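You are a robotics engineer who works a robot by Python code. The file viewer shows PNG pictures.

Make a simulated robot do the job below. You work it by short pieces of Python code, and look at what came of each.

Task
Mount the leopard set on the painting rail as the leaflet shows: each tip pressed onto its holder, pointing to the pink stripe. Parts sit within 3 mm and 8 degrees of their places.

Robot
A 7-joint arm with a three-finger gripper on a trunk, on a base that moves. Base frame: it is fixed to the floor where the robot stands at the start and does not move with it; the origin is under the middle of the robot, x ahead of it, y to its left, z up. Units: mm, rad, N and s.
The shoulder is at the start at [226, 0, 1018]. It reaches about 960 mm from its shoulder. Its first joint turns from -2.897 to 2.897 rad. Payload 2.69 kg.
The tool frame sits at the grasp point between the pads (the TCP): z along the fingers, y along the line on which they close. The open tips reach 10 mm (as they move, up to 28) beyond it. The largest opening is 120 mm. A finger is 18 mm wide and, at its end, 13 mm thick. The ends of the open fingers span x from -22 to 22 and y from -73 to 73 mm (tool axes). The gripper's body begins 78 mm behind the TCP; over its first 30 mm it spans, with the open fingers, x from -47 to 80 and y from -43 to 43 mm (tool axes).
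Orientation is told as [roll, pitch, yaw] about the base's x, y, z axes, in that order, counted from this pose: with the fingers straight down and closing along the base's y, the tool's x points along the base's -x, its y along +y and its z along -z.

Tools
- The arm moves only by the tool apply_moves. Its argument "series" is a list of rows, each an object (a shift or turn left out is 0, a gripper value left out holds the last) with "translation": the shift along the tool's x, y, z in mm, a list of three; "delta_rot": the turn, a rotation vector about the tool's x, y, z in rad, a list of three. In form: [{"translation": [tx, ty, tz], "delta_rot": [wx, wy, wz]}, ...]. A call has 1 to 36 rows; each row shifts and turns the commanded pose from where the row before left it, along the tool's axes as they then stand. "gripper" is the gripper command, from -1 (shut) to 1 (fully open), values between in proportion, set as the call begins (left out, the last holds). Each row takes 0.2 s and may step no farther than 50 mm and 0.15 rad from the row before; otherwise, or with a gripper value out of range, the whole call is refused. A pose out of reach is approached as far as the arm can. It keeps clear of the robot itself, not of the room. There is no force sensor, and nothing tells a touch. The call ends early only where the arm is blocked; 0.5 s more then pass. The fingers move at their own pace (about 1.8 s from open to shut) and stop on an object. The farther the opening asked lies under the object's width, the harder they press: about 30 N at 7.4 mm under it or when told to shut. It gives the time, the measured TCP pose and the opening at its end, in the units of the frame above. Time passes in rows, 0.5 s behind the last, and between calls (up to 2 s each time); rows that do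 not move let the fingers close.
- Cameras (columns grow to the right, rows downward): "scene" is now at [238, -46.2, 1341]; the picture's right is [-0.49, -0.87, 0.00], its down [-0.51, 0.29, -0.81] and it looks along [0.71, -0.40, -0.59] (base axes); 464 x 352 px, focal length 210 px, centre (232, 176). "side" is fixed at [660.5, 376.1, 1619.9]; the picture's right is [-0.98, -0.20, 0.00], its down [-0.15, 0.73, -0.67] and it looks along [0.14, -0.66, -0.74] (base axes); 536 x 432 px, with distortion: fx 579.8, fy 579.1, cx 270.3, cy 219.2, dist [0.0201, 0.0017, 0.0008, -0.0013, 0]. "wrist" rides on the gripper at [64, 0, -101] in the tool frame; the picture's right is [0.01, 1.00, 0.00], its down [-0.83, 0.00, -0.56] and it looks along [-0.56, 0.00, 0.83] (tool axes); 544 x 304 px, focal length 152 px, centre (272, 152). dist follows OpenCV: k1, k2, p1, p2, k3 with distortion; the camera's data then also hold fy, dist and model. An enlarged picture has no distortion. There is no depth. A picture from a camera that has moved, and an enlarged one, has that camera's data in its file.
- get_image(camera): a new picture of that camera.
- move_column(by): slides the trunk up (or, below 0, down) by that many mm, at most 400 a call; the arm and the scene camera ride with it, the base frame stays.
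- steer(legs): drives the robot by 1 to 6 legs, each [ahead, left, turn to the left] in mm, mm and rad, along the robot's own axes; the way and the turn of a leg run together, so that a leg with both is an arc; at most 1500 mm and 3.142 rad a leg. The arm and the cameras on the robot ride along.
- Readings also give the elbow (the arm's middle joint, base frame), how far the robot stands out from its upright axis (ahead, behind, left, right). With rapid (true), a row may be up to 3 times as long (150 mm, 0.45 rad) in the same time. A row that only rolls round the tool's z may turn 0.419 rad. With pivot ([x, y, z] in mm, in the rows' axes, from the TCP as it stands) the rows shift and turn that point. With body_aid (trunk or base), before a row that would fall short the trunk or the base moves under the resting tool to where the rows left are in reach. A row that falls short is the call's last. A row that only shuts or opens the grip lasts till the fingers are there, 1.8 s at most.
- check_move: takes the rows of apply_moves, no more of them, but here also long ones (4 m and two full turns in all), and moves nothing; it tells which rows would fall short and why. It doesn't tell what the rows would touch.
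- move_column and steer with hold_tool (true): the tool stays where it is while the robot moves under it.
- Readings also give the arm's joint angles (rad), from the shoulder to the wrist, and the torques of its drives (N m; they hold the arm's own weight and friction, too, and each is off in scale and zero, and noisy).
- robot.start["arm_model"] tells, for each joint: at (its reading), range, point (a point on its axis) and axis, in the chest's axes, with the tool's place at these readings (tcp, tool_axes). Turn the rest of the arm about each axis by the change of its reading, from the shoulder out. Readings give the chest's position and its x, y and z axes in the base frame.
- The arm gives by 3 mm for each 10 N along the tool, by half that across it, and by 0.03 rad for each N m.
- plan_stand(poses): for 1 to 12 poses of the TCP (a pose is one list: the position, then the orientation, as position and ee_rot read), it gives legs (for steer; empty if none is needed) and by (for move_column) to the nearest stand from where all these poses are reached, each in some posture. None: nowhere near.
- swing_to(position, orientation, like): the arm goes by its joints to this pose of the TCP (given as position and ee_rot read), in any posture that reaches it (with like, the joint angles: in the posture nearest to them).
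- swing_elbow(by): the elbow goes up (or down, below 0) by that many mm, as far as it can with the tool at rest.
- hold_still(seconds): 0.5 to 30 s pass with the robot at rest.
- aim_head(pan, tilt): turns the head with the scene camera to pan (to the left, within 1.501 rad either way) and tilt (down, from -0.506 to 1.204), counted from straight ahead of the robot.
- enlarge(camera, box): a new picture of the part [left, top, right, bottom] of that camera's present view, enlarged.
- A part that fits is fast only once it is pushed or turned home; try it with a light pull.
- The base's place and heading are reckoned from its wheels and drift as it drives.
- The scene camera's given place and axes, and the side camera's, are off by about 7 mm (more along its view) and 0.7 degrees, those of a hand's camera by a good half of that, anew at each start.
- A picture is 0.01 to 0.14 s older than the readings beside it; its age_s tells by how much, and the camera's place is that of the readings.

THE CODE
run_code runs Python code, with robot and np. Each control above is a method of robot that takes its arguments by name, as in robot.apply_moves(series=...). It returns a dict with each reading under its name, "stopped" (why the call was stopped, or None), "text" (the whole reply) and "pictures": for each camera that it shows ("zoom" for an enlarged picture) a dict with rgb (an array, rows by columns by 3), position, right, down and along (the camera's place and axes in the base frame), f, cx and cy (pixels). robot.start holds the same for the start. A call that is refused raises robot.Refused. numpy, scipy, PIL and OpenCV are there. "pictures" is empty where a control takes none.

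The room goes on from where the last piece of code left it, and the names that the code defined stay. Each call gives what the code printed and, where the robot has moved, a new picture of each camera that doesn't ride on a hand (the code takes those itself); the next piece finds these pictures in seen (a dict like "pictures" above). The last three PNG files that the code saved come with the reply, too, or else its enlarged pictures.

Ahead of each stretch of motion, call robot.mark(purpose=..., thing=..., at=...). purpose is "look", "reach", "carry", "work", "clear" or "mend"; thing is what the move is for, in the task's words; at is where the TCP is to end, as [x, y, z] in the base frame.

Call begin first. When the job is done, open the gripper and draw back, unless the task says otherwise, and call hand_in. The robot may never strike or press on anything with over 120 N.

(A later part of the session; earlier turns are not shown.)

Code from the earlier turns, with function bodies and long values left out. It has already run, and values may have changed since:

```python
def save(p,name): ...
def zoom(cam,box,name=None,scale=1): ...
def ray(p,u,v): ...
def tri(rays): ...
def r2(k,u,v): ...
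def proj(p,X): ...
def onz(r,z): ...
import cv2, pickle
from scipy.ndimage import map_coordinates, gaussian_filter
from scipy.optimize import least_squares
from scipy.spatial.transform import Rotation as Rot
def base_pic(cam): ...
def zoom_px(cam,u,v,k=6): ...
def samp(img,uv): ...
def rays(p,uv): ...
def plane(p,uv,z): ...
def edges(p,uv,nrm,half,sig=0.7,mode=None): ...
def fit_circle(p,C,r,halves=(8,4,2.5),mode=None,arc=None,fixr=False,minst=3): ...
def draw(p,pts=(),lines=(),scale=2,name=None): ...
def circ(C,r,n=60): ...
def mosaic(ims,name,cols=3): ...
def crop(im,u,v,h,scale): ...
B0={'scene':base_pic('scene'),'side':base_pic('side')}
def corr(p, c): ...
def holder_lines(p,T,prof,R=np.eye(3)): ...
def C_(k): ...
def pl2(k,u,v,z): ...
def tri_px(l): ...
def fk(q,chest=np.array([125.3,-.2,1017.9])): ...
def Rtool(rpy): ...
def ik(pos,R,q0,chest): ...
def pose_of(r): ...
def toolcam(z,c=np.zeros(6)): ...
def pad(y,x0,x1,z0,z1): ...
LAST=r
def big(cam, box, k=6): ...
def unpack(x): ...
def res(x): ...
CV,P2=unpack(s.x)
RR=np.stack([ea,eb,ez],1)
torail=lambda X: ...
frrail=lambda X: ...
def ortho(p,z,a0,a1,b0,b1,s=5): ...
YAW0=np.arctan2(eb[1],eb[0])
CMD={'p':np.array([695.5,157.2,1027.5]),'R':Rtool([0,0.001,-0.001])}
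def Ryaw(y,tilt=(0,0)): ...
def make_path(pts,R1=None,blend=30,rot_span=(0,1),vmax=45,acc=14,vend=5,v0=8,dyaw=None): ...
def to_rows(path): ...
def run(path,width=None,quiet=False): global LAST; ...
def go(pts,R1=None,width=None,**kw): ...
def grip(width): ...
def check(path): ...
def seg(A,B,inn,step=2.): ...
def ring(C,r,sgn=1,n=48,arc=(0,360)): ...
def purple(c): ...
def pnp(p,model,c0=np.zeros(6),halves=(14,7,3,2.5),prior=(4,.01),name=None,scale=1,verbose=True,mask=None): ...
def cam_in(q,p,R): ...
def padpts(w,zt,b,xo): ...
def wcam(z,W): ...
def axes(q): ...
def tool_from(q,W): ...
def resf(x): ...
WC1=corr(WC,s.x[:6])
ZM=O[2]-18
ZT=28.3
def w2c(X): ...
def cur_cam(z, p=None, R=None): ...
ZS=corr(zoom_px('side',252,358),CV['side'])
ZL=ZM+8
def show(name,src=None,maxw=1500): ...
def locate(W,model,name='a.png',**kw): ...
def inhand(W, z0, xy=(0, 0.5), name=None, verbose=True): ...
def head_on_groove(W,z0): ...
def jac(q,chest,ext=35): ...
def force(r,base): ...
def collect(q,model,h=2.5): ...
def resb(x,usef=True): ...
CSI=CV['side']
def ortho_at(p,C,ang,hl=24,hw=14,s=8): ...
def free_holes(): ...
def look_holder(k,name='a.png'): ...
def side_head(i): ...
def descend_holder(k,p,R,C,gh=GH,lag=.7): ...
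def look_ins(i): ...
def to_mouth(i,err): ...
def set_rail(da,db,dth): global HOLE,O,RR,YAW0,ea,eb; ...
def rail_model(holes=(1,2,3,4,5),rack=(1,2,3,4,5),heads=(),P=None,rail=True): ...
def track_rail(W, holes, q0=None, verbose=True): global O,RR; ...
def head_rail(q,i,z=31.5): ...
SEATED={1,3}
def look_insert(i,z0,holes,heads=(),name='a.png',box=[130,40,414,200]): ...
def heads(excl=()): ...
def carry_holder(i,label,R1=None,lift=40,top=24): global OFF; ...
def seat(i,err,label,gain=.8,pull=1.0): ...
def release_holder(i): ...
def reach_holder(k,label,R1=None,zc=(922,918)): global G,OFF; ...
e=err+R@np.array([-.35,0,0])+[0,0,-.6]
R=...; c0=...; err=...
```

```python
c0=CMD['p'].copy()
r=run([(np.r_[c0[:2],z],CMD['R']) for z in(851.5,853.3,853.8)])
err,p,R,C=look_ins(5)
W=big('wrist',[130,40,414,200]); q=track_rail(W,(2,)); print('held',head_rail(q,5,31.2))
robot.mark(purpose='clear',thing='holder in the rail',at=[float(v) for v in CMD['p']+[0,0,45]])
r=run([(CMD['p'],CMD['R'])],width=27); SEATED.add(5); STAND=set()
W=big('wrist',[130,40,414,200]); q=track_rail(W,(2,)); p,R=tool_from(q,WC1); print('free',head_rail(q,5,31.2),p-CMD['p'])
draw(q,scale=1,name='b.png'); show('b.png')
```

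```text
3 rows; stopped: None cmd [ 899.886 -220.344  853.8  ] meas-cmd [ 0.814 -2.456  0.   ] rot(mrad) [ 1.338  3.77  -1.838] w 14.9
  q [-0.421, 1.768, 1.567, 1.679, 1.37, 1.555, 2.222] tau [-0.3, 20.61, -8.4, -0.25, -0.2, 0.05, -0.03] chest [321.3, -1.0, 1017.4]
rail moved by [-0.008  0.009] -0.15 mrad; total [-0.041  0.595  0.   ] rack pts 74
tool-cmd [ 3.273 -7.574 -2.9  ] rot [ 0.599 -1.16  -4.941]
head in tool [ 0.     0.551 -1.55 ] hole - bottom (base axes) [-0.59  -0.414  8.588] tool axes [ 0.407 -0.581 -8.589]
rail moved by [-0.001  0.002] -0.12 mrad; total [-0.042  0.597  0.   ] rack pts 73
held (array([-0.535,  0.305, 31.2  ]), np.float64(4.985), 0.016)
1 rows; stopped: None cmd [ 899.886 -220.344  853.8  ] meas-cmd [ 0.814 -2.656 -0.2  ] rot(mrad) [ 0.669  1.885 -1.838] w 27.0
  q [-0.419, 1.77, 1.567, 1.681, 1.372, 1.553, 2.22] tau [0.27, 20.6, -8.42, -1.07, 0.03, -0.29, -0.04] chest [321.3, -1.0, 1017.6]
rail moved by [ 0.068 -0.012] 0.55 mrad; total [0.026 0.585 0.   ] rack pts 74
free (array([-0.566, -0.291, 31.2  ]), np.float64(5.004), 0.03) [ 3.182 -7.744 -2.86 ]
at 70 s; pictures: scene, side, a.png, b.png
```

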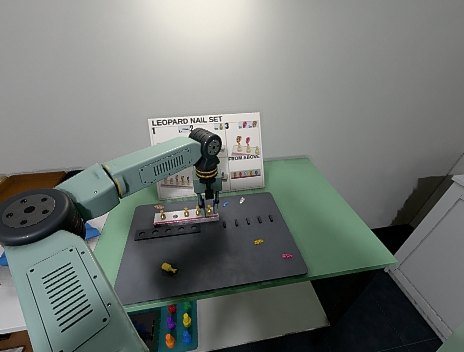

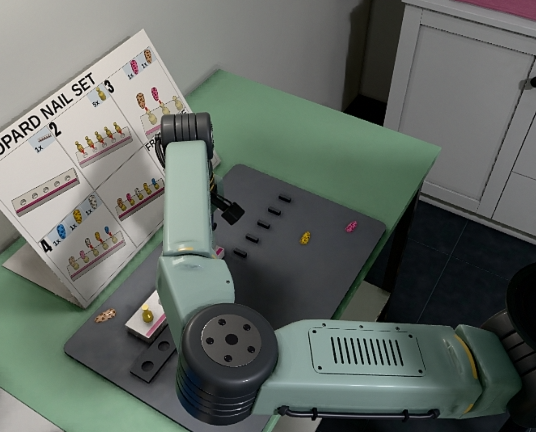

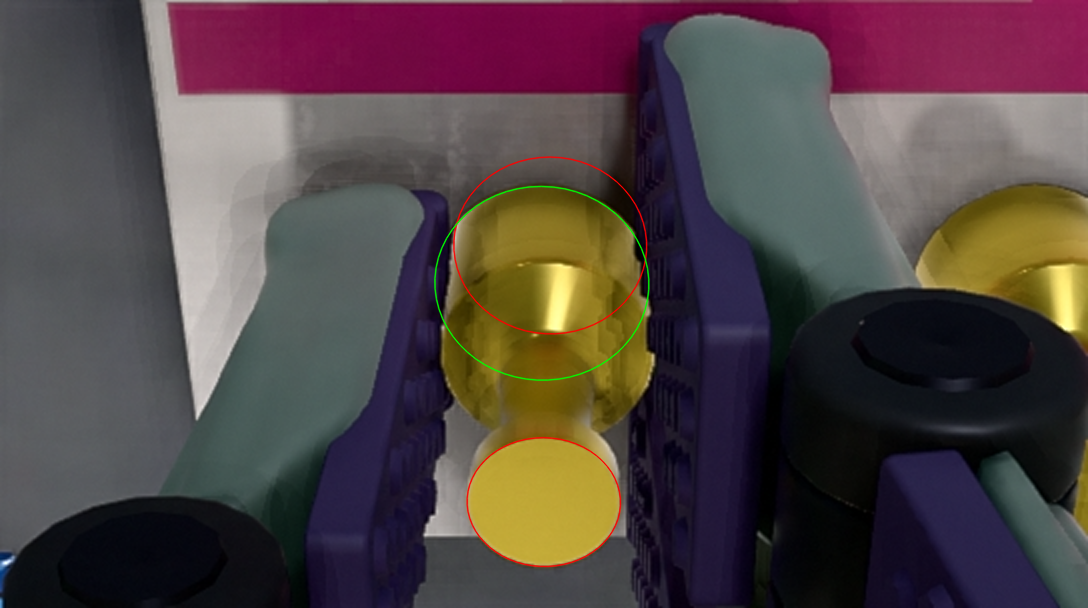

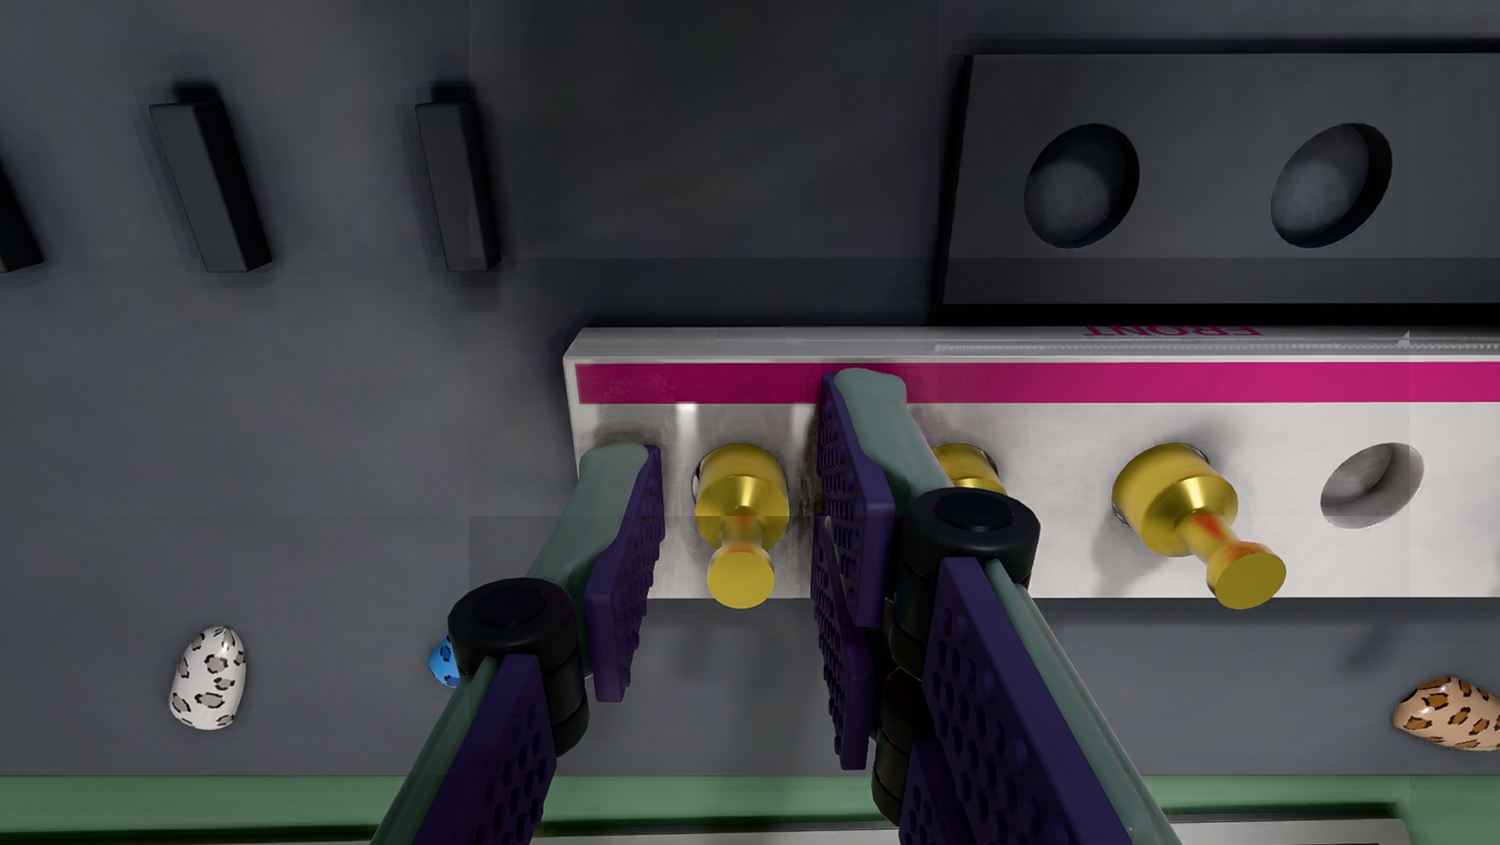

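```python
def revolve(B,u,prof,n=40):
    u=np.asarray(u,float)/np.linalg.norm(u); e1=np.cross(u,[0,0,1.] if abs(u[2])<.9 else [1.,0,0]); e1/=np.linalg.norm(e1); e2=np.cross(u,e1)
    th=np.linspace(0,2*np.pi,n,endpoint=False)[:,None]
    return [np.asarray(B)+s_*u+r_*(np.cos(th)*e1+np.sin(th)*e2) for s_,r_ in prof]
HPROF=[(0,7),(1,8),(20,8),(24,3.3),(33,3.1),(37.5,5),(40,5)]
def hull_lines(p,B,u,prof=HPROF,c=(255,0,0)):
    rs=[proj(p,r_) for r_ in revolve(B,u,prof)]; L=[]
    for a,b in zip(rs[:-1],rs[1:]):
        P=np.r_[a,b]; h=cv2.convexHull(P.astype(np.float32),returnPoints=False)[:,0]; L.append((P[np.r_[h,h[0]]],c))
    return L
HB_=np.array([791.6,-40.7,ZL]); HU=np.array([760.1,-64.6,ZL])-HB_; HU/=np.linalg.norm(HU)
ZC2=corr(zoom_px('scene',169,269),CV['sc1'])
def sil_fit(views,build,x0,prior,halves=(6,3,2),fg=None,verbose=True):
    # build(x) -> list of convex point sets; fits the outer silhouette
    x=np.array(x0,float)
    for h in halves:
        sets=build(x); D=[]
        for p in views:
            uv=[proj(p,S_) for S_ in sets]; hs=[cv2.convexHull(u.astype(np.float32),returnPoints=False)[:,0] for u in uv]; items=[]
            for k,(u,hh) in enumerate(zip(uv,hs)):
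                cen=u.mean(0)
                for a,b in zip(hh,np.roll(hh,-1)):
                    L=np.linalg.norm(u[b]-u[a])
                    if L<1e-3: continue
                    t=(u[b]-u[a])/L; n=np.array([t[1],-t[0]]); n*=np.sign(n@(u[a]-cen)); m=max(int(L/3),1)
                    for f in (np.arange(m)+.5)/m:
                        P=u[a]*(1-f)+u[b]*f
                        if any(cv2.pointPolygonTest(uv[j][hs[j]].astype(np.float32),tuple(map(float,P+1.0*n)),False)>=0 for j in range(len(uv)) if j!=k): continue
                        if h+4<P[0]<p['rgb'].shape[1]-h-4 and h+4<P[1]<p['rgb'].shape[0]-h-4: items.append((k,a,b,f,P,n,min(L/m/3,1)))
            P=np.array([i[4] for i in items]); N=np.array([i[5] for i in items]); E,st=edges(p,P,N,h)
            img=gaussian_filter(p['rgb'].astype(float),(.7,.7,0)); ok=st>3
            if fg: ok&=fg(samp(img,E-2.5*N),samp(img,E+2.5*N))
            D.append((p,[i for i,o in zip(items,ok) if o],E[ok],N[ok]))
        sc=max(h/6,.4)
        def raw(x):
            sets=build(x); out=[]
            for p,items,E,N in D:
                X=np.array([sets[k][a]*(1-f)+sets[k][b]*f for k,a,b,f,*_ in items]); out.append(((proj(p,X)-E)*N).sum(1))
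            return np.concatenate(out)
        wts=np.sqrt(np.concatenate([[i[6] for i in d[1]] for d in D]))
        def g(x):
            r=raw(x)/sc; return np.r_[wts*np.sign(r)*np.sqrt(np.log1p(r*r))*.6,(x-x0)/prior]
        s=least_squares(g,x,x_scale=np.asarray(prior,float)); x=s.x
    sd=np.sqrt(np.diag(np.linalg.inv(s.jac.T@s.jac)))
    if verbose: print('sil n',[len(d[1]) for d in D],'med',np.median(np.abs(raw(x))).round(2),'x',x,'sd',sd)
    return x
def holder_sets(B,u,prof):
    rs=revolve(B,u,prof); return [np.r_[a,b] for a,b in zip(rs[:-1],rs[1:])]
gold=lambda ci,co:(ci[:,0]>1.4*ci[:,2])&(co[:,0]<1.25*co[:,2]+3)&~purple(co)
def bl(x): return holder_sets([x[0],x[1],ZL],[np.cos(x[2]),np.sin(x[2]),0],[(0,7),(1,8),(x[3],8),(x[4],x[5]),(x[6],x[5]),(x[7],5),(x[8],5)])
x=sil_fit([ZS,ZC2],bl,[791.6,-40.7,np.arctan2(HU[1],HU[0]),20,24,3.2,33,37.5,40],[2,2,.1,1,1,.5,1,1,.5],fg=gold)
HB_=np.array([x[0],x[1],ZL]); HU=np.array([np.cos(x[2]),np.sin(x[2]),0]); HPROF=[(0,7),(1,8),(x[3],8),(x[4],x[5]),(x[6],x[5]),(x[7],5),(x[8],5)]
mosaic([crop(draw(z,lines=hull_lines(z,HB_,HU,HPROF),scale=s_),*proj(z,HB_+20*HU),300,s_) for z,s_ in((ZS,3),(ZC2,5))],'a.png',2)
```

```text
sil n [171, 152] med 0.32 x [792.145 -40.468  -2.499  19.944  24.267   3.184  33.465  37.387  40.098] sd [0.047 0.045 0.002 0.114 0.16  0.051 0.253 0.211 0.067]
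at 70 s; pictures: a.png
```

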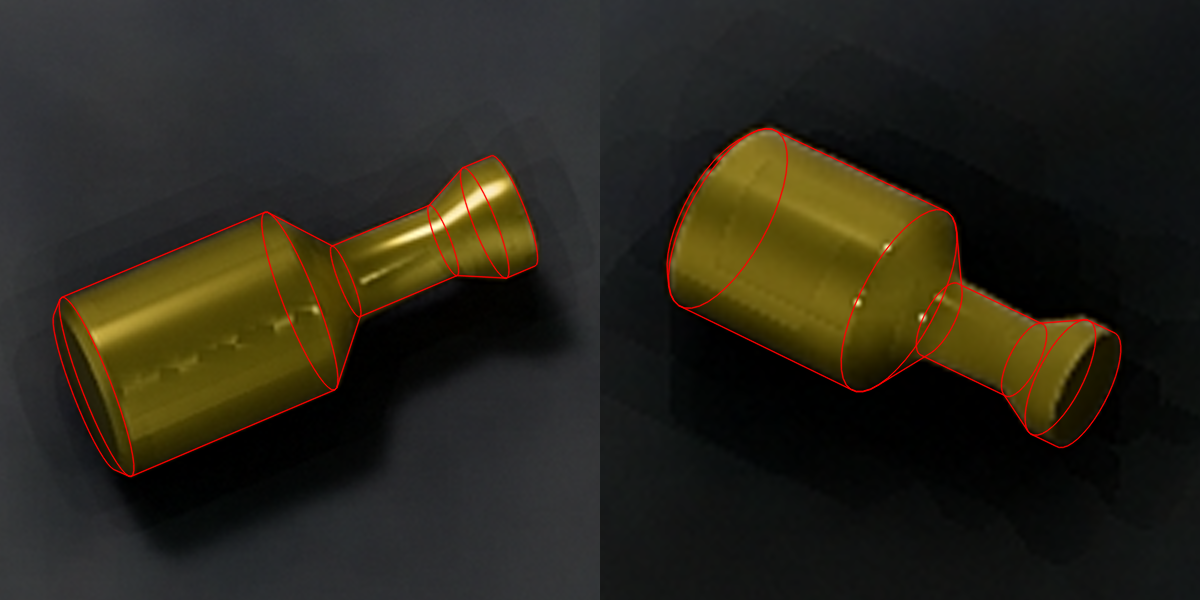

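```python
OFF=np.array([3.2,-6.5,-4.0])
R1=Ryaw(np.arctan2(HU[1],HU[0])+np.pi)
G=HB_+45.6*HU; G[2]=ZM+1.6+ZT; tgt=w2c(G)+[0,0,13]
path=make_path([np.r_[CMD['p'][:2],922],np.r_[tgt[:2],905],tgt],R1,blend=[32,40],vmax=45,acc=12,v0=7,vend=4,rot_span=(.2,.85)); print(check(path))
robot.mark(purpose='mend',thing='fallen holder',at=[float(v) for v in w2c(G)])
run(path)
def look_lying(name='a.png'):
    global HB_,HU
    W=big('wrist',[100,90,444,245]); Q,p,R=locate(W,rail_model(holes=free_holes(),heads=heads()),name='b.png')
    z=cur_cam(zoom_px('wrist',270,140),p,R)
    x=sil_fit([z],lambda x:holder_sets([x[0],x[1],ZL],[np.cos(x[2]),np.sin(x[2]),0],HPROF),[HB_[0],HB_[1],np.arctan2(HU[1],HU[0])],[2,2,.05],fg=gold,halves=(8,4,2))
    HB_=np.array([x[0],x[1],ZL]); HU=np.array([np.cos(x[2]),np.sin(x[2]),0])
    draw(z,lines=hull_lines(z,HB_,HU,HPROF),name=name); print('top face in tool',R.T@(HB_+40*HU-p),'axis',R.T@HU,'tips above mat',p[2]-ZT-ZM); return p,R
p,R=look_lying()
```

```text
every row is in reach
14 rows; stopped: None cmd [752.43  -61.281 849.939] meas-cmd [-0.13  -1.519  0.961] rot(mrad) [0.604 4.199 0.788] w 27.0
  q [-1.023, 1.82, 1.468, 2.347, 1.319, 1.47, 1.173] tau [-0.19, 14.35, -7.57, -1.63, -0.01, 0.08, 0.02] chest [322.4, -0.5, 1021.0]
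pnp n 325 inl 297 med 0.2 c [ 0.971  0.383 -0.536] [ 2.456 -2.385 -2.594] sd [0.083 0.273 0.203] [0.562 0.71  0.984]
tool world [756.939 -67.287 845.622] minus cmd [ 4.509 -6.006 -4.317] rot mrad [ 2.456 -2.385 -2.594] | minus meas [ 4.639 -4.487 -5.278]
sil n [170] med 0.28 x [792.262 -40.503  -2.499] sd [0.029 0.032 0.001]
top face in tool [-4.211  0.252 34.598] axis [ 1.    -0.003 -0.003] tips above mat 14.28305528936005
at 73 s; pictures: scene, side, b.png, a.png
```

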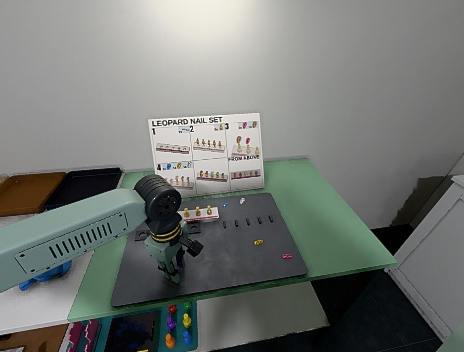

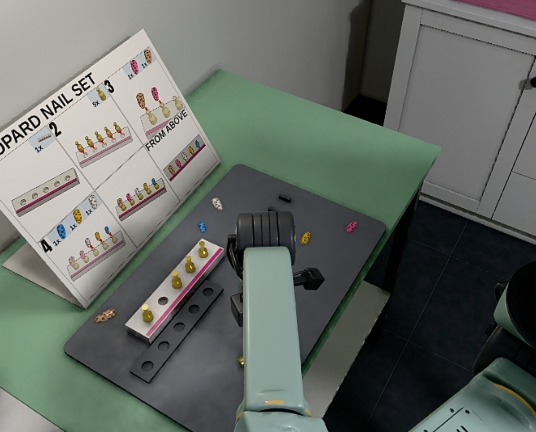

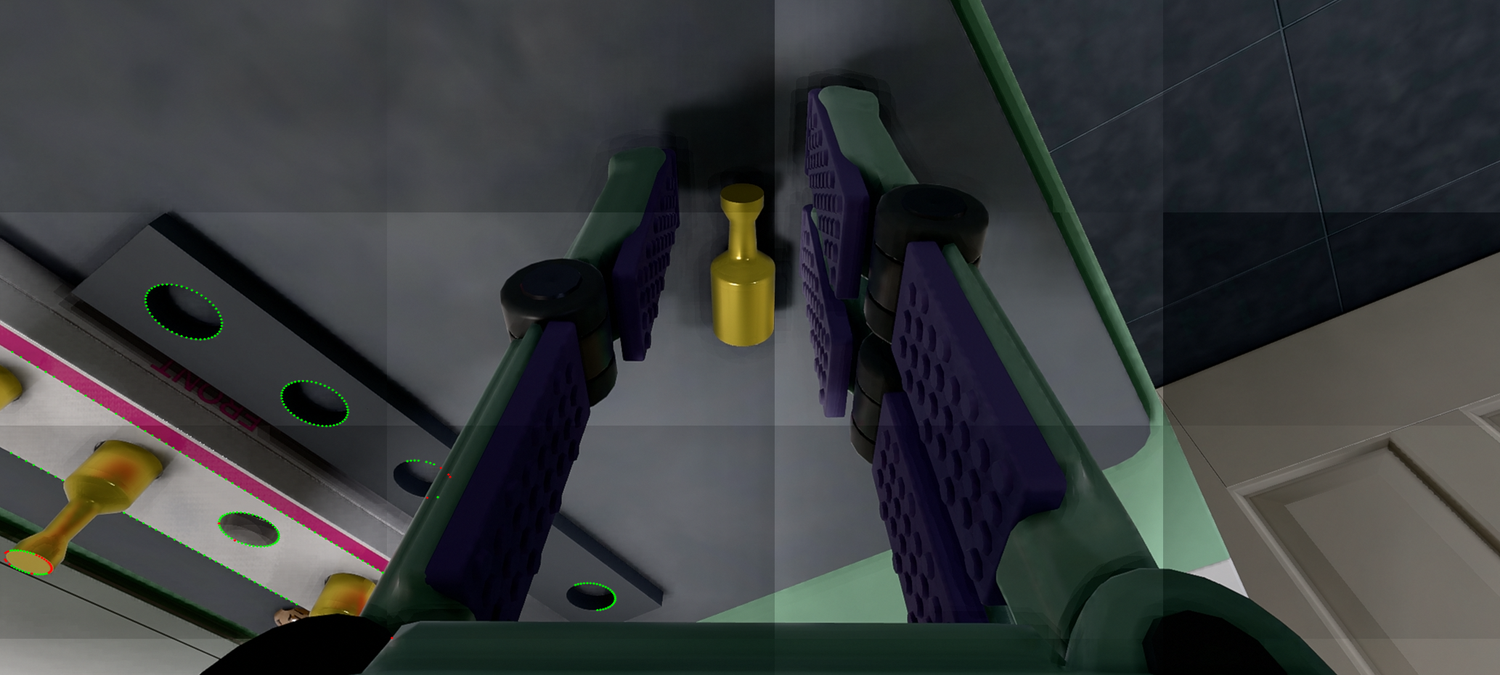

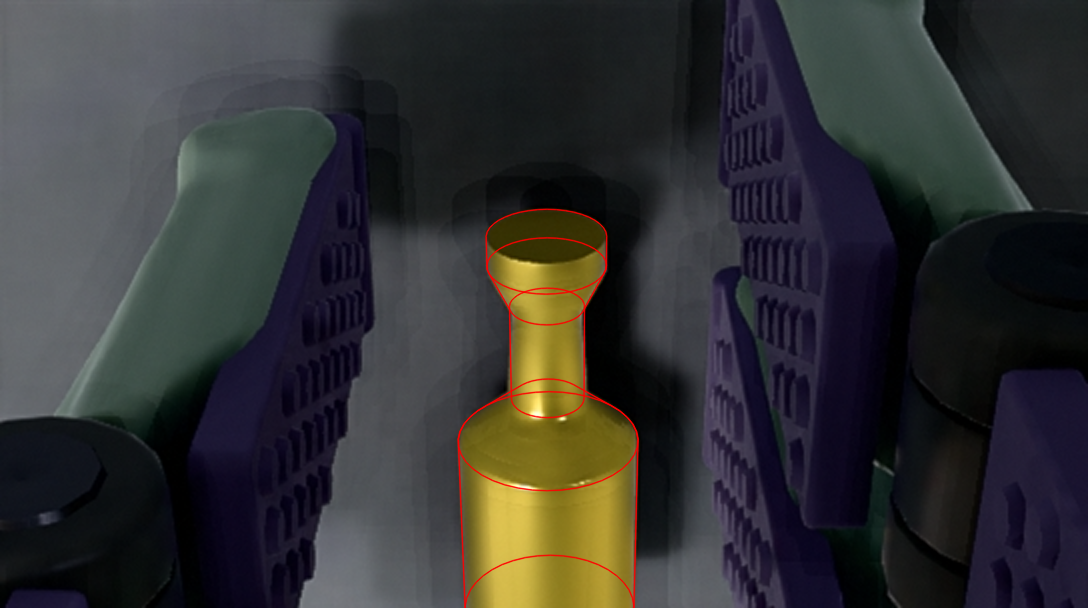

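```python
t=R.T@(HB_+40*HU-p); d=R@np.array([t[0]+5.6,t[1],0])
go([CMD['p']+[d[0],d[1],-(p[2]-ZT-ZM-1.6)+.3]],vmax=8,acc=2.5,vend=2,v0=3)
p,R=look_lying()
```

```text
4 rows; stopped: None cmd [751.165 -61.908 837.556] meas-cmd [ 0.235 -2.392  0.344] rot(mrad) [1.802 2.598 0.791] w 27.0
  q [-1.016, 1.81, 1.497, 2.358, 1.347, 1.454, 1.159] tau [0.04, 14.28, -7.18, -1.06, 0.07, -0.05, -0.04] chest [322.3, -0.4, 1021.0]
pnp n 267 inl 250 med 0.21 c [ 0.607 -0.471  0.246] [ 2.219 -2.913 -3.261] sd [0.102 0.338 0.229] [0.691 0.766 1.254]
tool world [755.389 -68.828 834.039] minus cmd [ 4.224 -6.92  -3.516] rot mrad [ 2.219 -2.913 -3.261] | minus meas [ 3.989 -4.528 -3.861]
sil n [141] med 0.37 x [792.35  -40.505  -2.498] sd [0.037 0.043 0.002]
top face in tool [-6.477  0.494 23.024] axis [ 1.    -0.005 -0.004] tips above mat 2.700532096964025
at 74 s; pictures: scene, side, b.png, a.png
```

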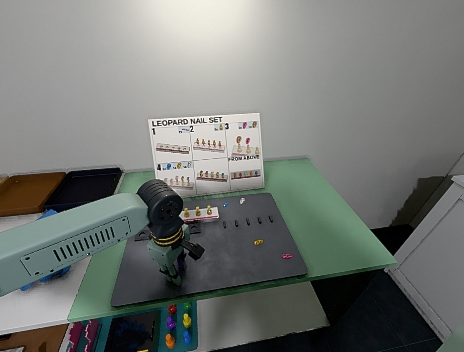

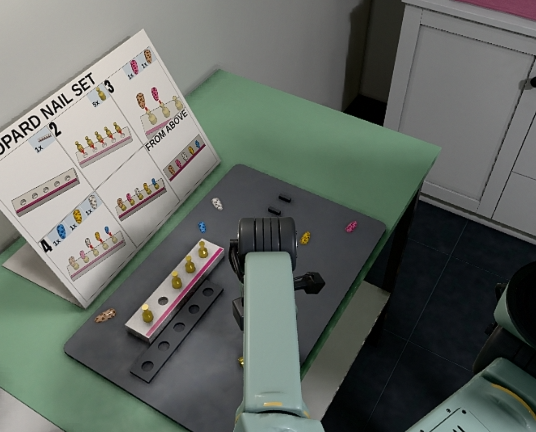

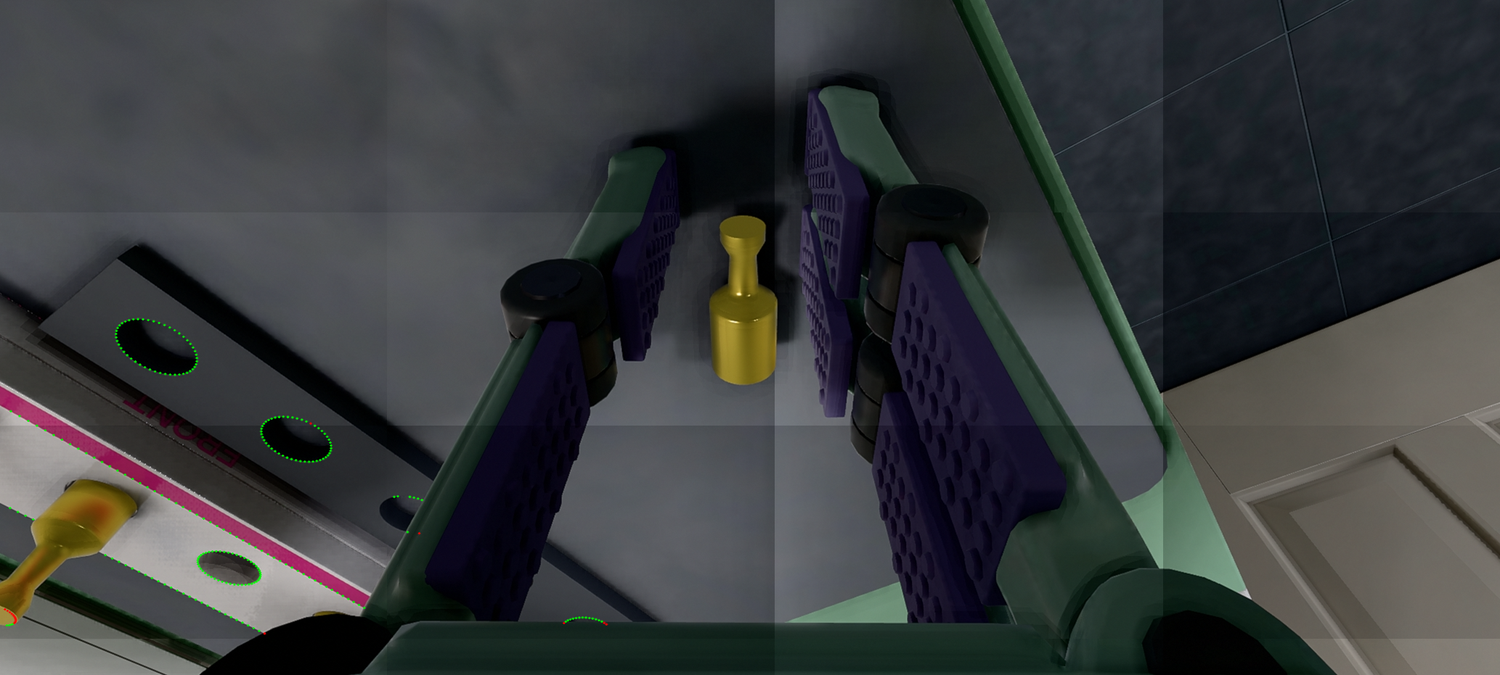

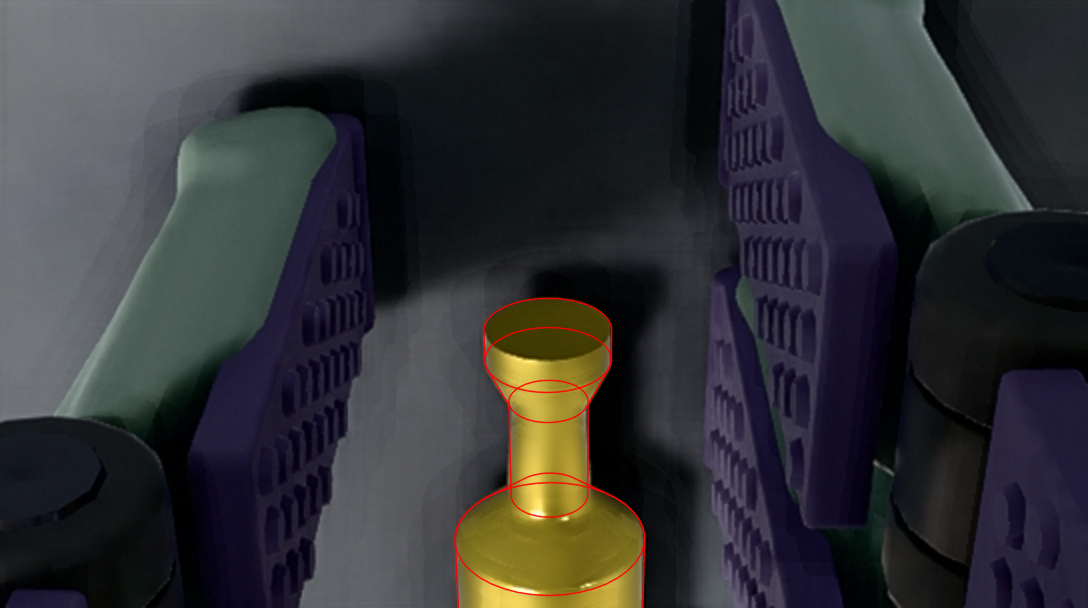

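```python
d=R@np.array([-.9,.3,0]); run([(CMD['p']+[d[0],d[1],-1.1],CMD['R'])]*2)
p,R=look_lying(); t=R.T@(HB_+40*HU-p)
if -6.6<t[0]<-4.6:
    r=run([(CMD['p'],CMD['R'])]*2,width=8.9); p,R=look_lying()
```

```text
2 rows; stopped: None cmd [751.709 -61.131 836.456] meas-cmd [-0.709 -2.169  0.144] rot(mrad) [1.802 2.598 0.791] w 27.0
  q [-1.018, 1.808, 1.501, 2.358, 1.353, 1.452, 1.161] tau [-0.39, 14.71, -7.3, -1.29, -0.04, 0.1, -0.02] chest [322.3, -0.4, 1021.0]
pnp n 258 inl 243 med 0.19 c [ 0.423 -0.337  0.2  ] [ 1.915 -3.261 -3.562] sd [0.106 0.349 0.229] [0.731 0.764 1.294]
tool world [755.795 -67.963 832.901] minus cmd [ 4.086 -6.833 -3.554] rot mrad [ 1.915 -3.261 -3.562] | minus meas [ 4.795 -4.663 -3.699]
sil n [142] med 0.33 x [792.335 -40.536  -2.499] sd [0.036 0.044 0.002]
top face in tool [-5.607  0.075 21.884] axis [ 1.    -0.004 -0.004] tips above mat 1.5625744356470932
2 rows; stopped: None cmd [751.709 -61.131 836.456] meas-cmd [-0.709 -2.169  0.244] rot(mrad) [1.802 2.598 0.791] w 10.0
  q [-1.018, 1.808, 1.501, 2.358, 1.353, 1.452, 1.161] tau [-0.23, 14.79, -7.36, -1.12, -0.06, 0.1, -0.01] chest [322.3, -0.4, 1021.0]
pnp n 277 inl 263 med 0.2 c [ 0.358 -0.341  0.354] [ 1.789 -2.999 -3.51 ] sd [0.092 0.344 0.211] [0.725 0.725 1.278]
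tool world [755.702 -67.978 833.036] minus cmd [ 3.993 -6.847 -3.42 ] rot mrad [ 1.789 -2.999 -3.51 ] | minus meas [ 4.702 -4.678 -3.664]
sil n [72] med 0.53 x [792.227 -40.664  -2.5  ] sd [0.102 0.116 0.005]
top face in tool [-5.532  0.044 22.017] axis [ 1.    -0.003 -0.003] tips above mat 1.6971723638528147
at 75 s; pictures: scene, side, b.png, a.png
```

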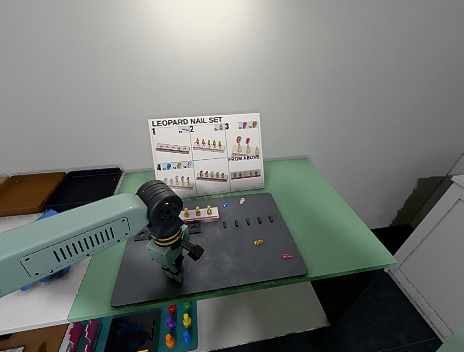

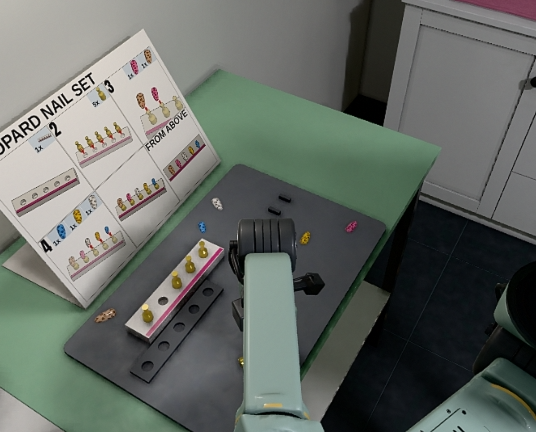

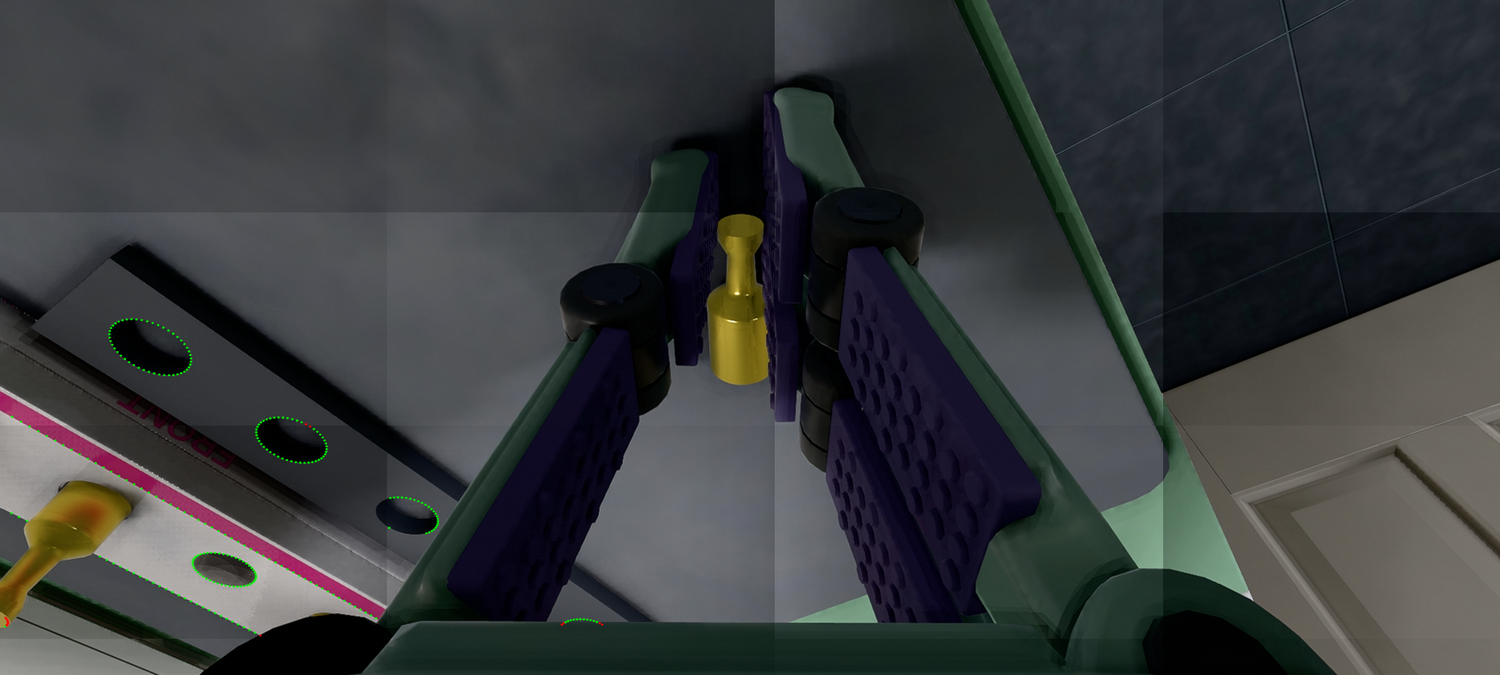

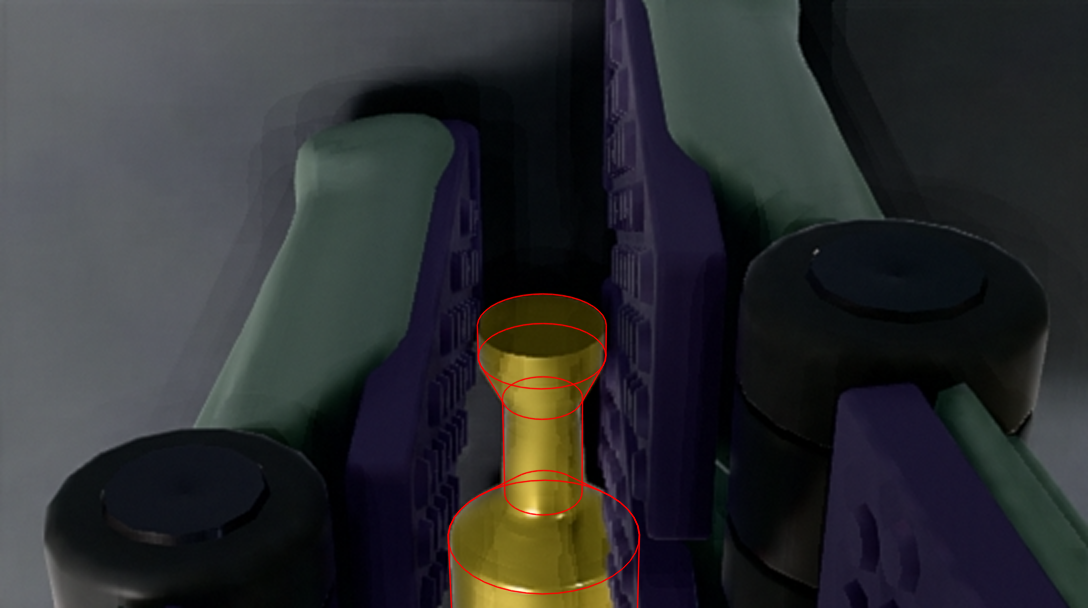

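```python
def arc(phi):
    f=np.radians(phi)
    if phi<=45: return 1+37.7*np.cos(f)-8*np.sin(f),37.7*np.sin(f)+8*np.cos(f)
    return -.414+38.7*np.cos(f)-7*np.sin(f),38.7*np.sin(f)+7*np.cos(f)
A0=CMD['p'].copy(); U0=HU.copy(); PIN=R.T@(HB_+38.7*HU-p)
def arc_pose(phi,dz=0):
    h,z=arc(phi); return (A0+U0*(h-38.7)+[0,0,z-8+dz],CMD['R'])
robot.mark(purpose='mend',thing='stand the fallen holder up',at=[float(v) for v in arc_pose(90)[0]])
r=run([arc_pose(a) for a in(2,6,12,18,23,26)])
def look_pivot(phi0,name='a.png'):
    W=big('wrist',[100,90,444,245]); Q,p,R=locate(W,rail_model(holes=free_holes(),heads=heads()),name=None)
    z=cur_cam(zoom_px('wrist',270,150,4),p,R); zs=corr(zoom_px('scene',170,266),CV['sc1']); X=p+R@PIN; ims=[]
    for zz,s_ in((z,2),(zs,3)):
        L=[]
        for ph,c in zip(phi0,((255,0,0),(0,255,0))):
            u=U0*np.cos(np.radians(ph))+np.array([0,0,np.sin(np.radians(ph))]); L+=hull_lines(zz,X-38.7*u,u,HPROF,c)[1:2]
        ims.append(crop(draw(zz,lines=L,scale=s_),*proj(zz,X-[0,0,10]-15*U0),300,s_))
    mosaic(ims,name,2); return p,R
p,R=look_pivot((0,26))
```

```text
6 rows; stopped: None cmd [757.575 -56.748 852.173] meas-cmd [ 0.725 -1.552  1.127] rot(mrad) [1.802 2.598 0.791] w 10.0
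  q [-1.033, 1.822, 1.461, 2.334, 1.312, 1.477, 1.194] tau [-0.33, 15.17, -7.58, -1.54, -0.07, 0.12, 0.02] chest [322.3, -0.4, 1021.0]
pnp n 339 inl 316 med 0.19 c [0.386 0.279 1.03 ] [ 1.498 -2.62  -3.784] sd [0.081 0.272 0.196] [0.583 0.699 0.967]
tool world [761.568 -63.019 849.398] minus cmd [ 3.993 -6.271 -2.775] rot mrad [ 1.498 -2.62  -3.784] | minus meas [ 3.268 -4.719 -3.902]
at 77 s; pictures: scene, side, a.png
```

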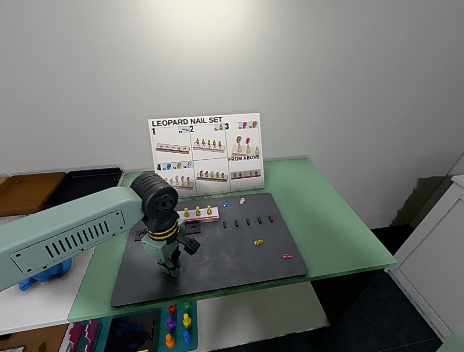

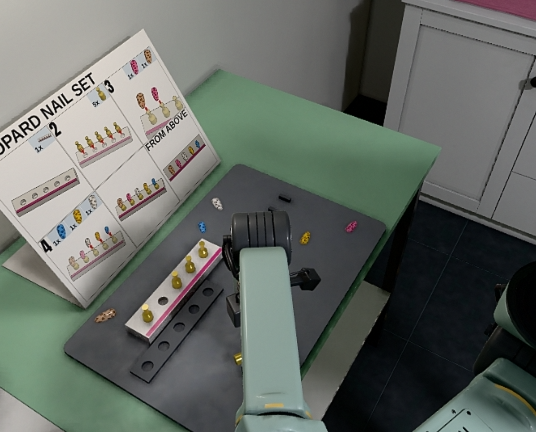

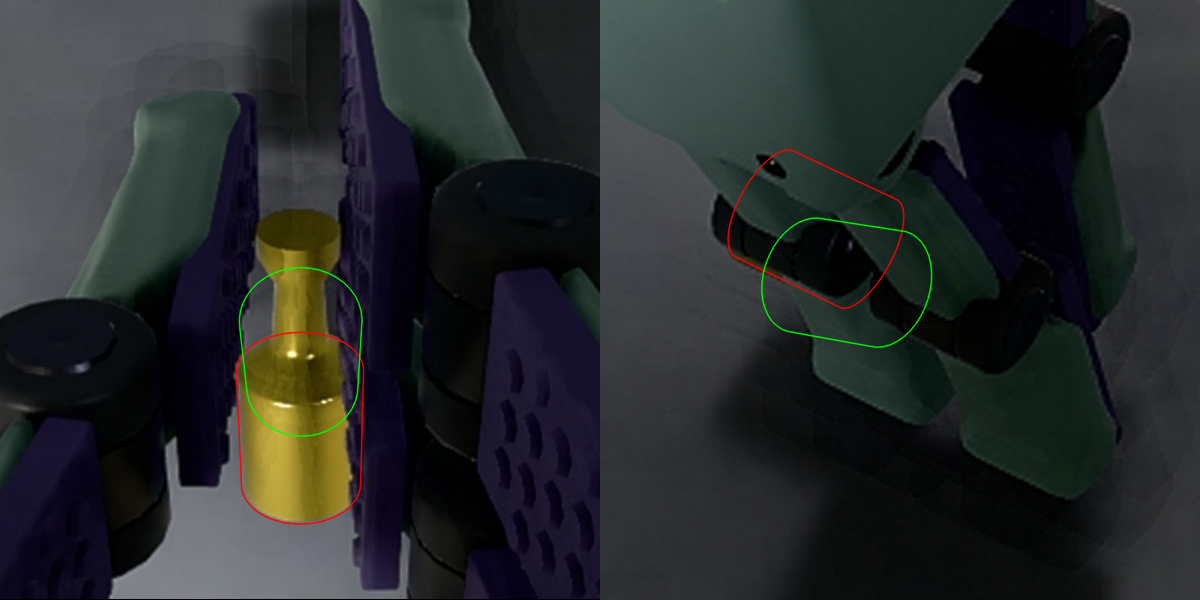

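```python
for uv in((98,195),(60,180),(20,215),(40,232),(85,205)): print('cloth',torail(plane(corr(B0['scene'],CV['sc0']),uv,ZM+10)))
print('table left edge',torail(plane(corr(B0['scene'],CV['sc0']),(76,250),ZM-4)),torail(plane(corr(B0['scene'],CV['sc0']),(118,153),ZM-4)))
OFF=np.array([4.,-6.5,-3.3])
def Rt(psi,th): return Ryaw(psi)@Rot.from_rotvec([0,th,0]).as_matrix()
psi0=np.arctan2(U0[1],U0[0])+np.pi; psi1=YAW0+np.pi/2; TH=np.radians(78)
X0=CMD['p']+CMD['R']@PIN; SPOT=frrail([-10,-155,-18]); X1=w2c(SPOT+[0,0,39.3+6])
def ease(n,k=3):
    v=np.minimum(np.minimum(np.arange(1,n+1),np.arange(n,0,-1))-.4,k); return np.cumsum(v)/v.sum()
path=[]
for f in ease(16):
    Rk=Rt(psi0+(psi1-psi0)*f,TH*f); X=X0+(X1-X0)*f; X[2]=X0[2]+(X1[2]-X0[2])*np.sin(f*np.pi/2)+6*np.sin(f*np.pi); path.append((X-Rk@PIN,Rk))
print(max(np.linalg.norm(r_['delta_rot']) for r_ in to_rows(path))); print(check(path))
q=np.array(LAST['joint angles']); ch=np.array(LAST['chest position'])
for P_,R_ in path[1::2]:
    q,e=ik(P_,R_,q,ch); pts=fk(q,ch)[2]; low=min((P_+OFF+R_@v)[2]-ZM for v in([-47,0,-78],[-22,0,28],PIN+[-38.7,0,7]))
    print(q.round(2),round(e,2),'elbow',pts[3].round(),'wrist',torail(pts[5]).round(),'low',round(low,1))
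```

```text
cloth [-271.552  -25.015   -8.   ]
cloth [-455.173   95.786   -8.   ]
cloth [-493.2    -93.856   -8.   ]
cloth [-388.565 -181.443   -8.   ]
cloth [-298.597  -74.996   -8.   ]
table left edge [-262.623 -255.74   -22.   ] [-291.518  318.522  -22.   ]
0.11237616055309209
every row is in reach
[-1.04  1.79  1.46  2.29  1.26  1.48  1.22] 0.0 elbow [ 629.  284. 1104.] wrist [ -52. -182.  269.] low 16.8
[-1.06  1.72  1.45  2.18  1.12  1.5   1.26] 0.0 elbow [ 626.  293. 1079.] wrist [ -92. -156.  269.] low 16.8
[-1.09  1.63  1.45  2.08  1.    1.51  1.29] 0.0 elbow [ 620.  301. 1048.] wrist [-136. -138.  258.] low 16.4
[-1.12  1.54  1.46  2.    0.89  1.51  1.31] 0.0 elbow [ 610.  309. 1013.] wrist [-179. -130.  235.] low 15.2
[-1.17  1.43  1.47  1.95  0.8   1.49  1.32] 0.0 elbow [595. 314. 975.] wrist [-216. -131.  201.] low 13.1
[-1.22  1.31  1.5   1.91  0.73  1.46  1.34] 0.0 elbow [575. 315. 932.] wrist [-244. -141.  157.] low 10.2
[-1.28  1.19  1.53  1.89  0.67  1.42  1.36] 0.0 elbow [553. 310. 889.] wrist [-261. -154.  110.] low 7.2
[-1.3   1.14  1.55  1.89  0.65  1.4   1.38] 0.0 elbow [543. 306. 872.] wrist [-265. -161.   91.] low 6.0
at 77 s; pictures: scene, side
```

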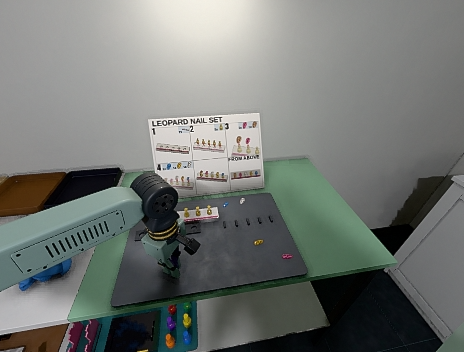

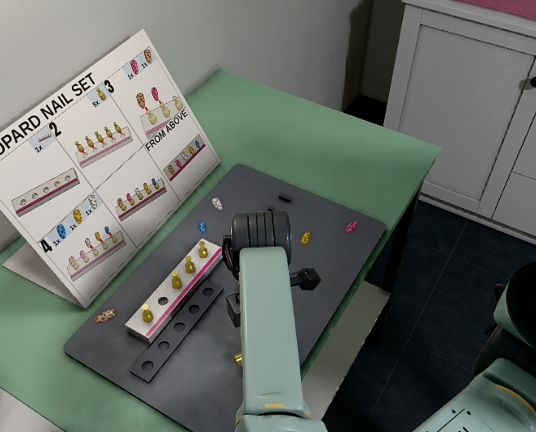

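```python
SPOT=frrail([55,-150,-18]); X1=w2c(SPOT+[0,0,39.3+7])
path=[]
for f in ease(16):
    Rk=Rt(psi0+(psi1-psi0)*f,TH*f); X=X0+(X1-X0)*f; X[2]=X0[2]+(X1[2]-X0[2])*np.sin(f*np.pi/2)+6*np.sin(f*np.pi); path.append((X-Rk@PIN,Rk))
c=check(path); print(c)
q=np.array(LAST['joint angles'])
for P_,R_ in path: q,e=ik(P_,R_,q,ch)
pts=fk(q,ch)[2]; print(q,pts[3],torail(pts[3]),torail(pts[5]))
if c=='every row is in reach':
    robot.mark(purpose='mend',thing='stand the fallen holder up',at=[float(v) for v in path[-1][0]-[0,0,7]])
    r=run(path); print(r['elbow'])
    W=big('wrist',[60,20,484,245],4); save(W,'a.png'); show('a.png')
```

```text
every row is in reach
[-1.248  1.113  1.576  2.004  0.71   1.248  1.301] [558.123 294.643 861.824] [-301.771 -499.302   40.785] [-200.179 -155.877   91.765]
16 rows; stopped: None cmd [ 771.312 -132.688  863.9  ] meas-cmd [-0.412 -0.512  1.4  ] rot(mrad) [-1.737 -2.903 -0.388] w 10.0
  q [-1.248, 1.105, 1.566, 2.004, 0.721, 1.251, 1.293] tau [-0.31, 14.97, -7.86, 5.41, -1.42, -0.63, -0.03] chest [322.3, -0.4, 1021.0]
[556.3, 293.0, 860.2]
at 80 s; pictures: scene, side, a.png
```

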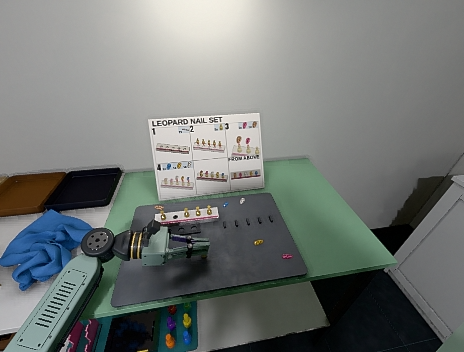

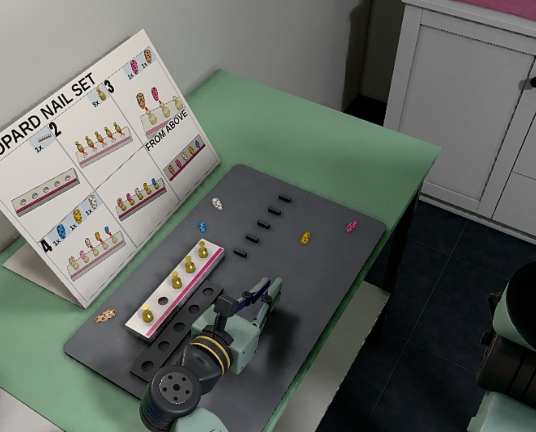

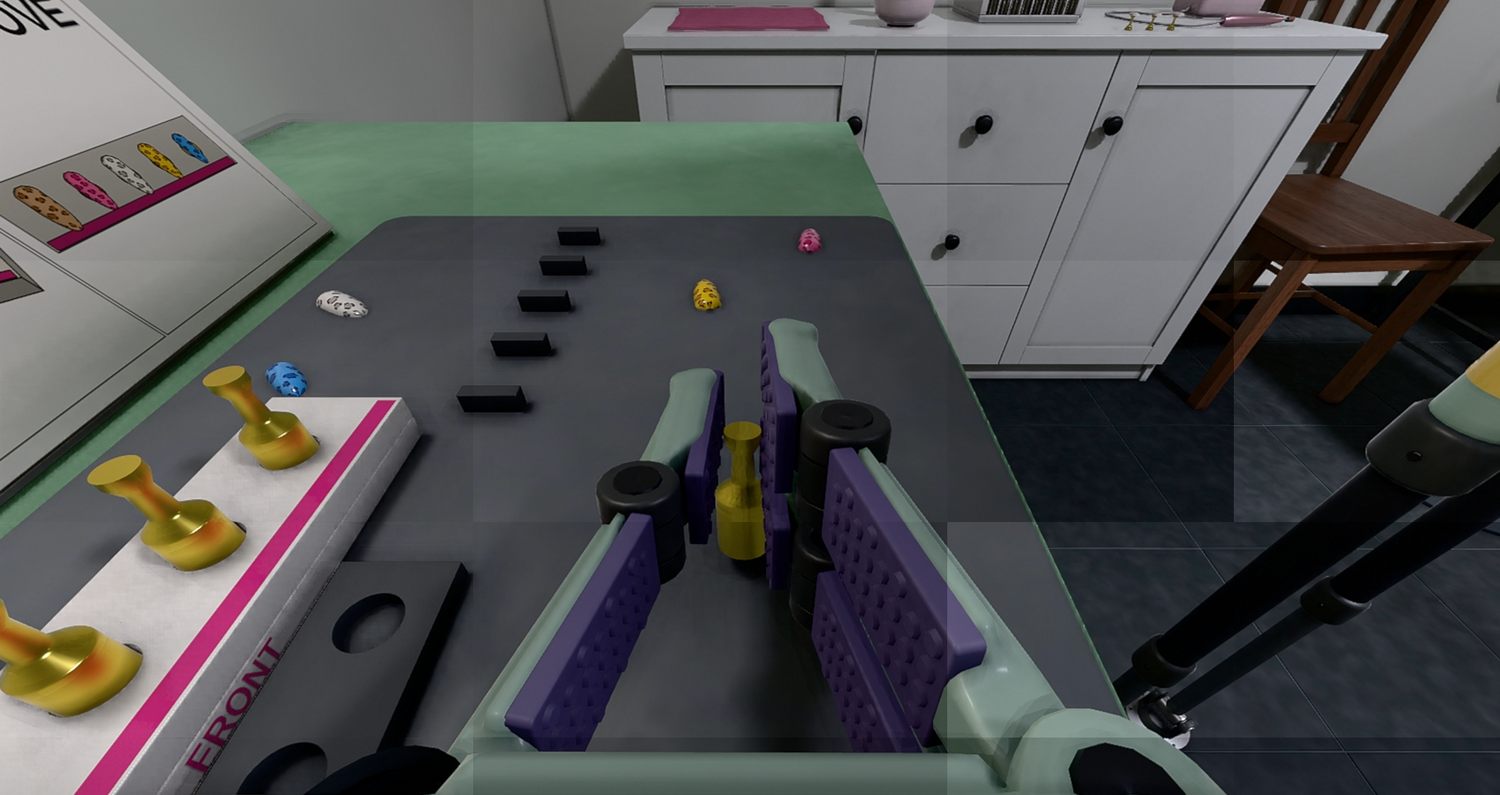

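```python
def look_hang(name='a.png'):
    W=big('wrist',[50,100,300,245]); Q,p,R=locate(W,rail_model(holes=free_holes(),heads=heads()),name='b.png',halves=(18,10,5,2.5))
    z=cur_cam(zoom_px('wrist',270,157),p,R); zd=corr(zoom_px('side',268,292),CSI); zs=corr(zoom_px('scene',205,252),CV['sc1'])
    def pose(x):
        u=R@Rot.from_rotvec([0,x[3],x[4]]).as_matrix()@[1,0,0]; return p+R@x[:3]-38.7*u,u
    x=sil_fit([z],lambda x:holder_sets(*pose(x),HPROF),np.r_[PIN,0,0],[.7,.3,.7,.1,.03],fg=gold,halves=(6,3,2))
    B,u=pose(x); low=min(r_[:,2].min() for r_ in revolve(B,u,HPROF))-ZM; print('base',torail(B),'tilt',np.degrees(np.arccos(u[2])),u@RR,'gap',low)
    mosaic([crop(draw(zz,lines=hull_lines(zz,B,u,HPROF)[1:2],scale=s_),*proj(zz,B+20*u),250,s_) for zz,s_ in((z,2),(zd,2),(zs,4))],name,3); return B,u,low,p,R
B,u,low,p,R=look_hang()
```

```text
pnp n 284 inl 203 med 0.16 c [-1.096  0.807  0.054] [ 3.9   -6.998  0.515] sd [0.15  0.108 0.13 ] [0.507 0.537 0.716]
tool world [ 774.851 -138.063  860.152] minus cmd [ 3.539 -5.375 -3.748] rot mrad [ 3.9   -6.998  0.515] | minus meas [ 3.951 -4.863 -5.148]
sil n [152] med 0.25 x [-7.351  0.07  22.8    0.006 -0.007] sd [0.199 0.036 0.383 0.006 0.001]
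base [  46.623 -150.828  -10.795] tilt 12.009017454153312 [0.208 0.002 0.978] gap 5.7481590942906
at 80 s; pictures: b.png, a.png
```

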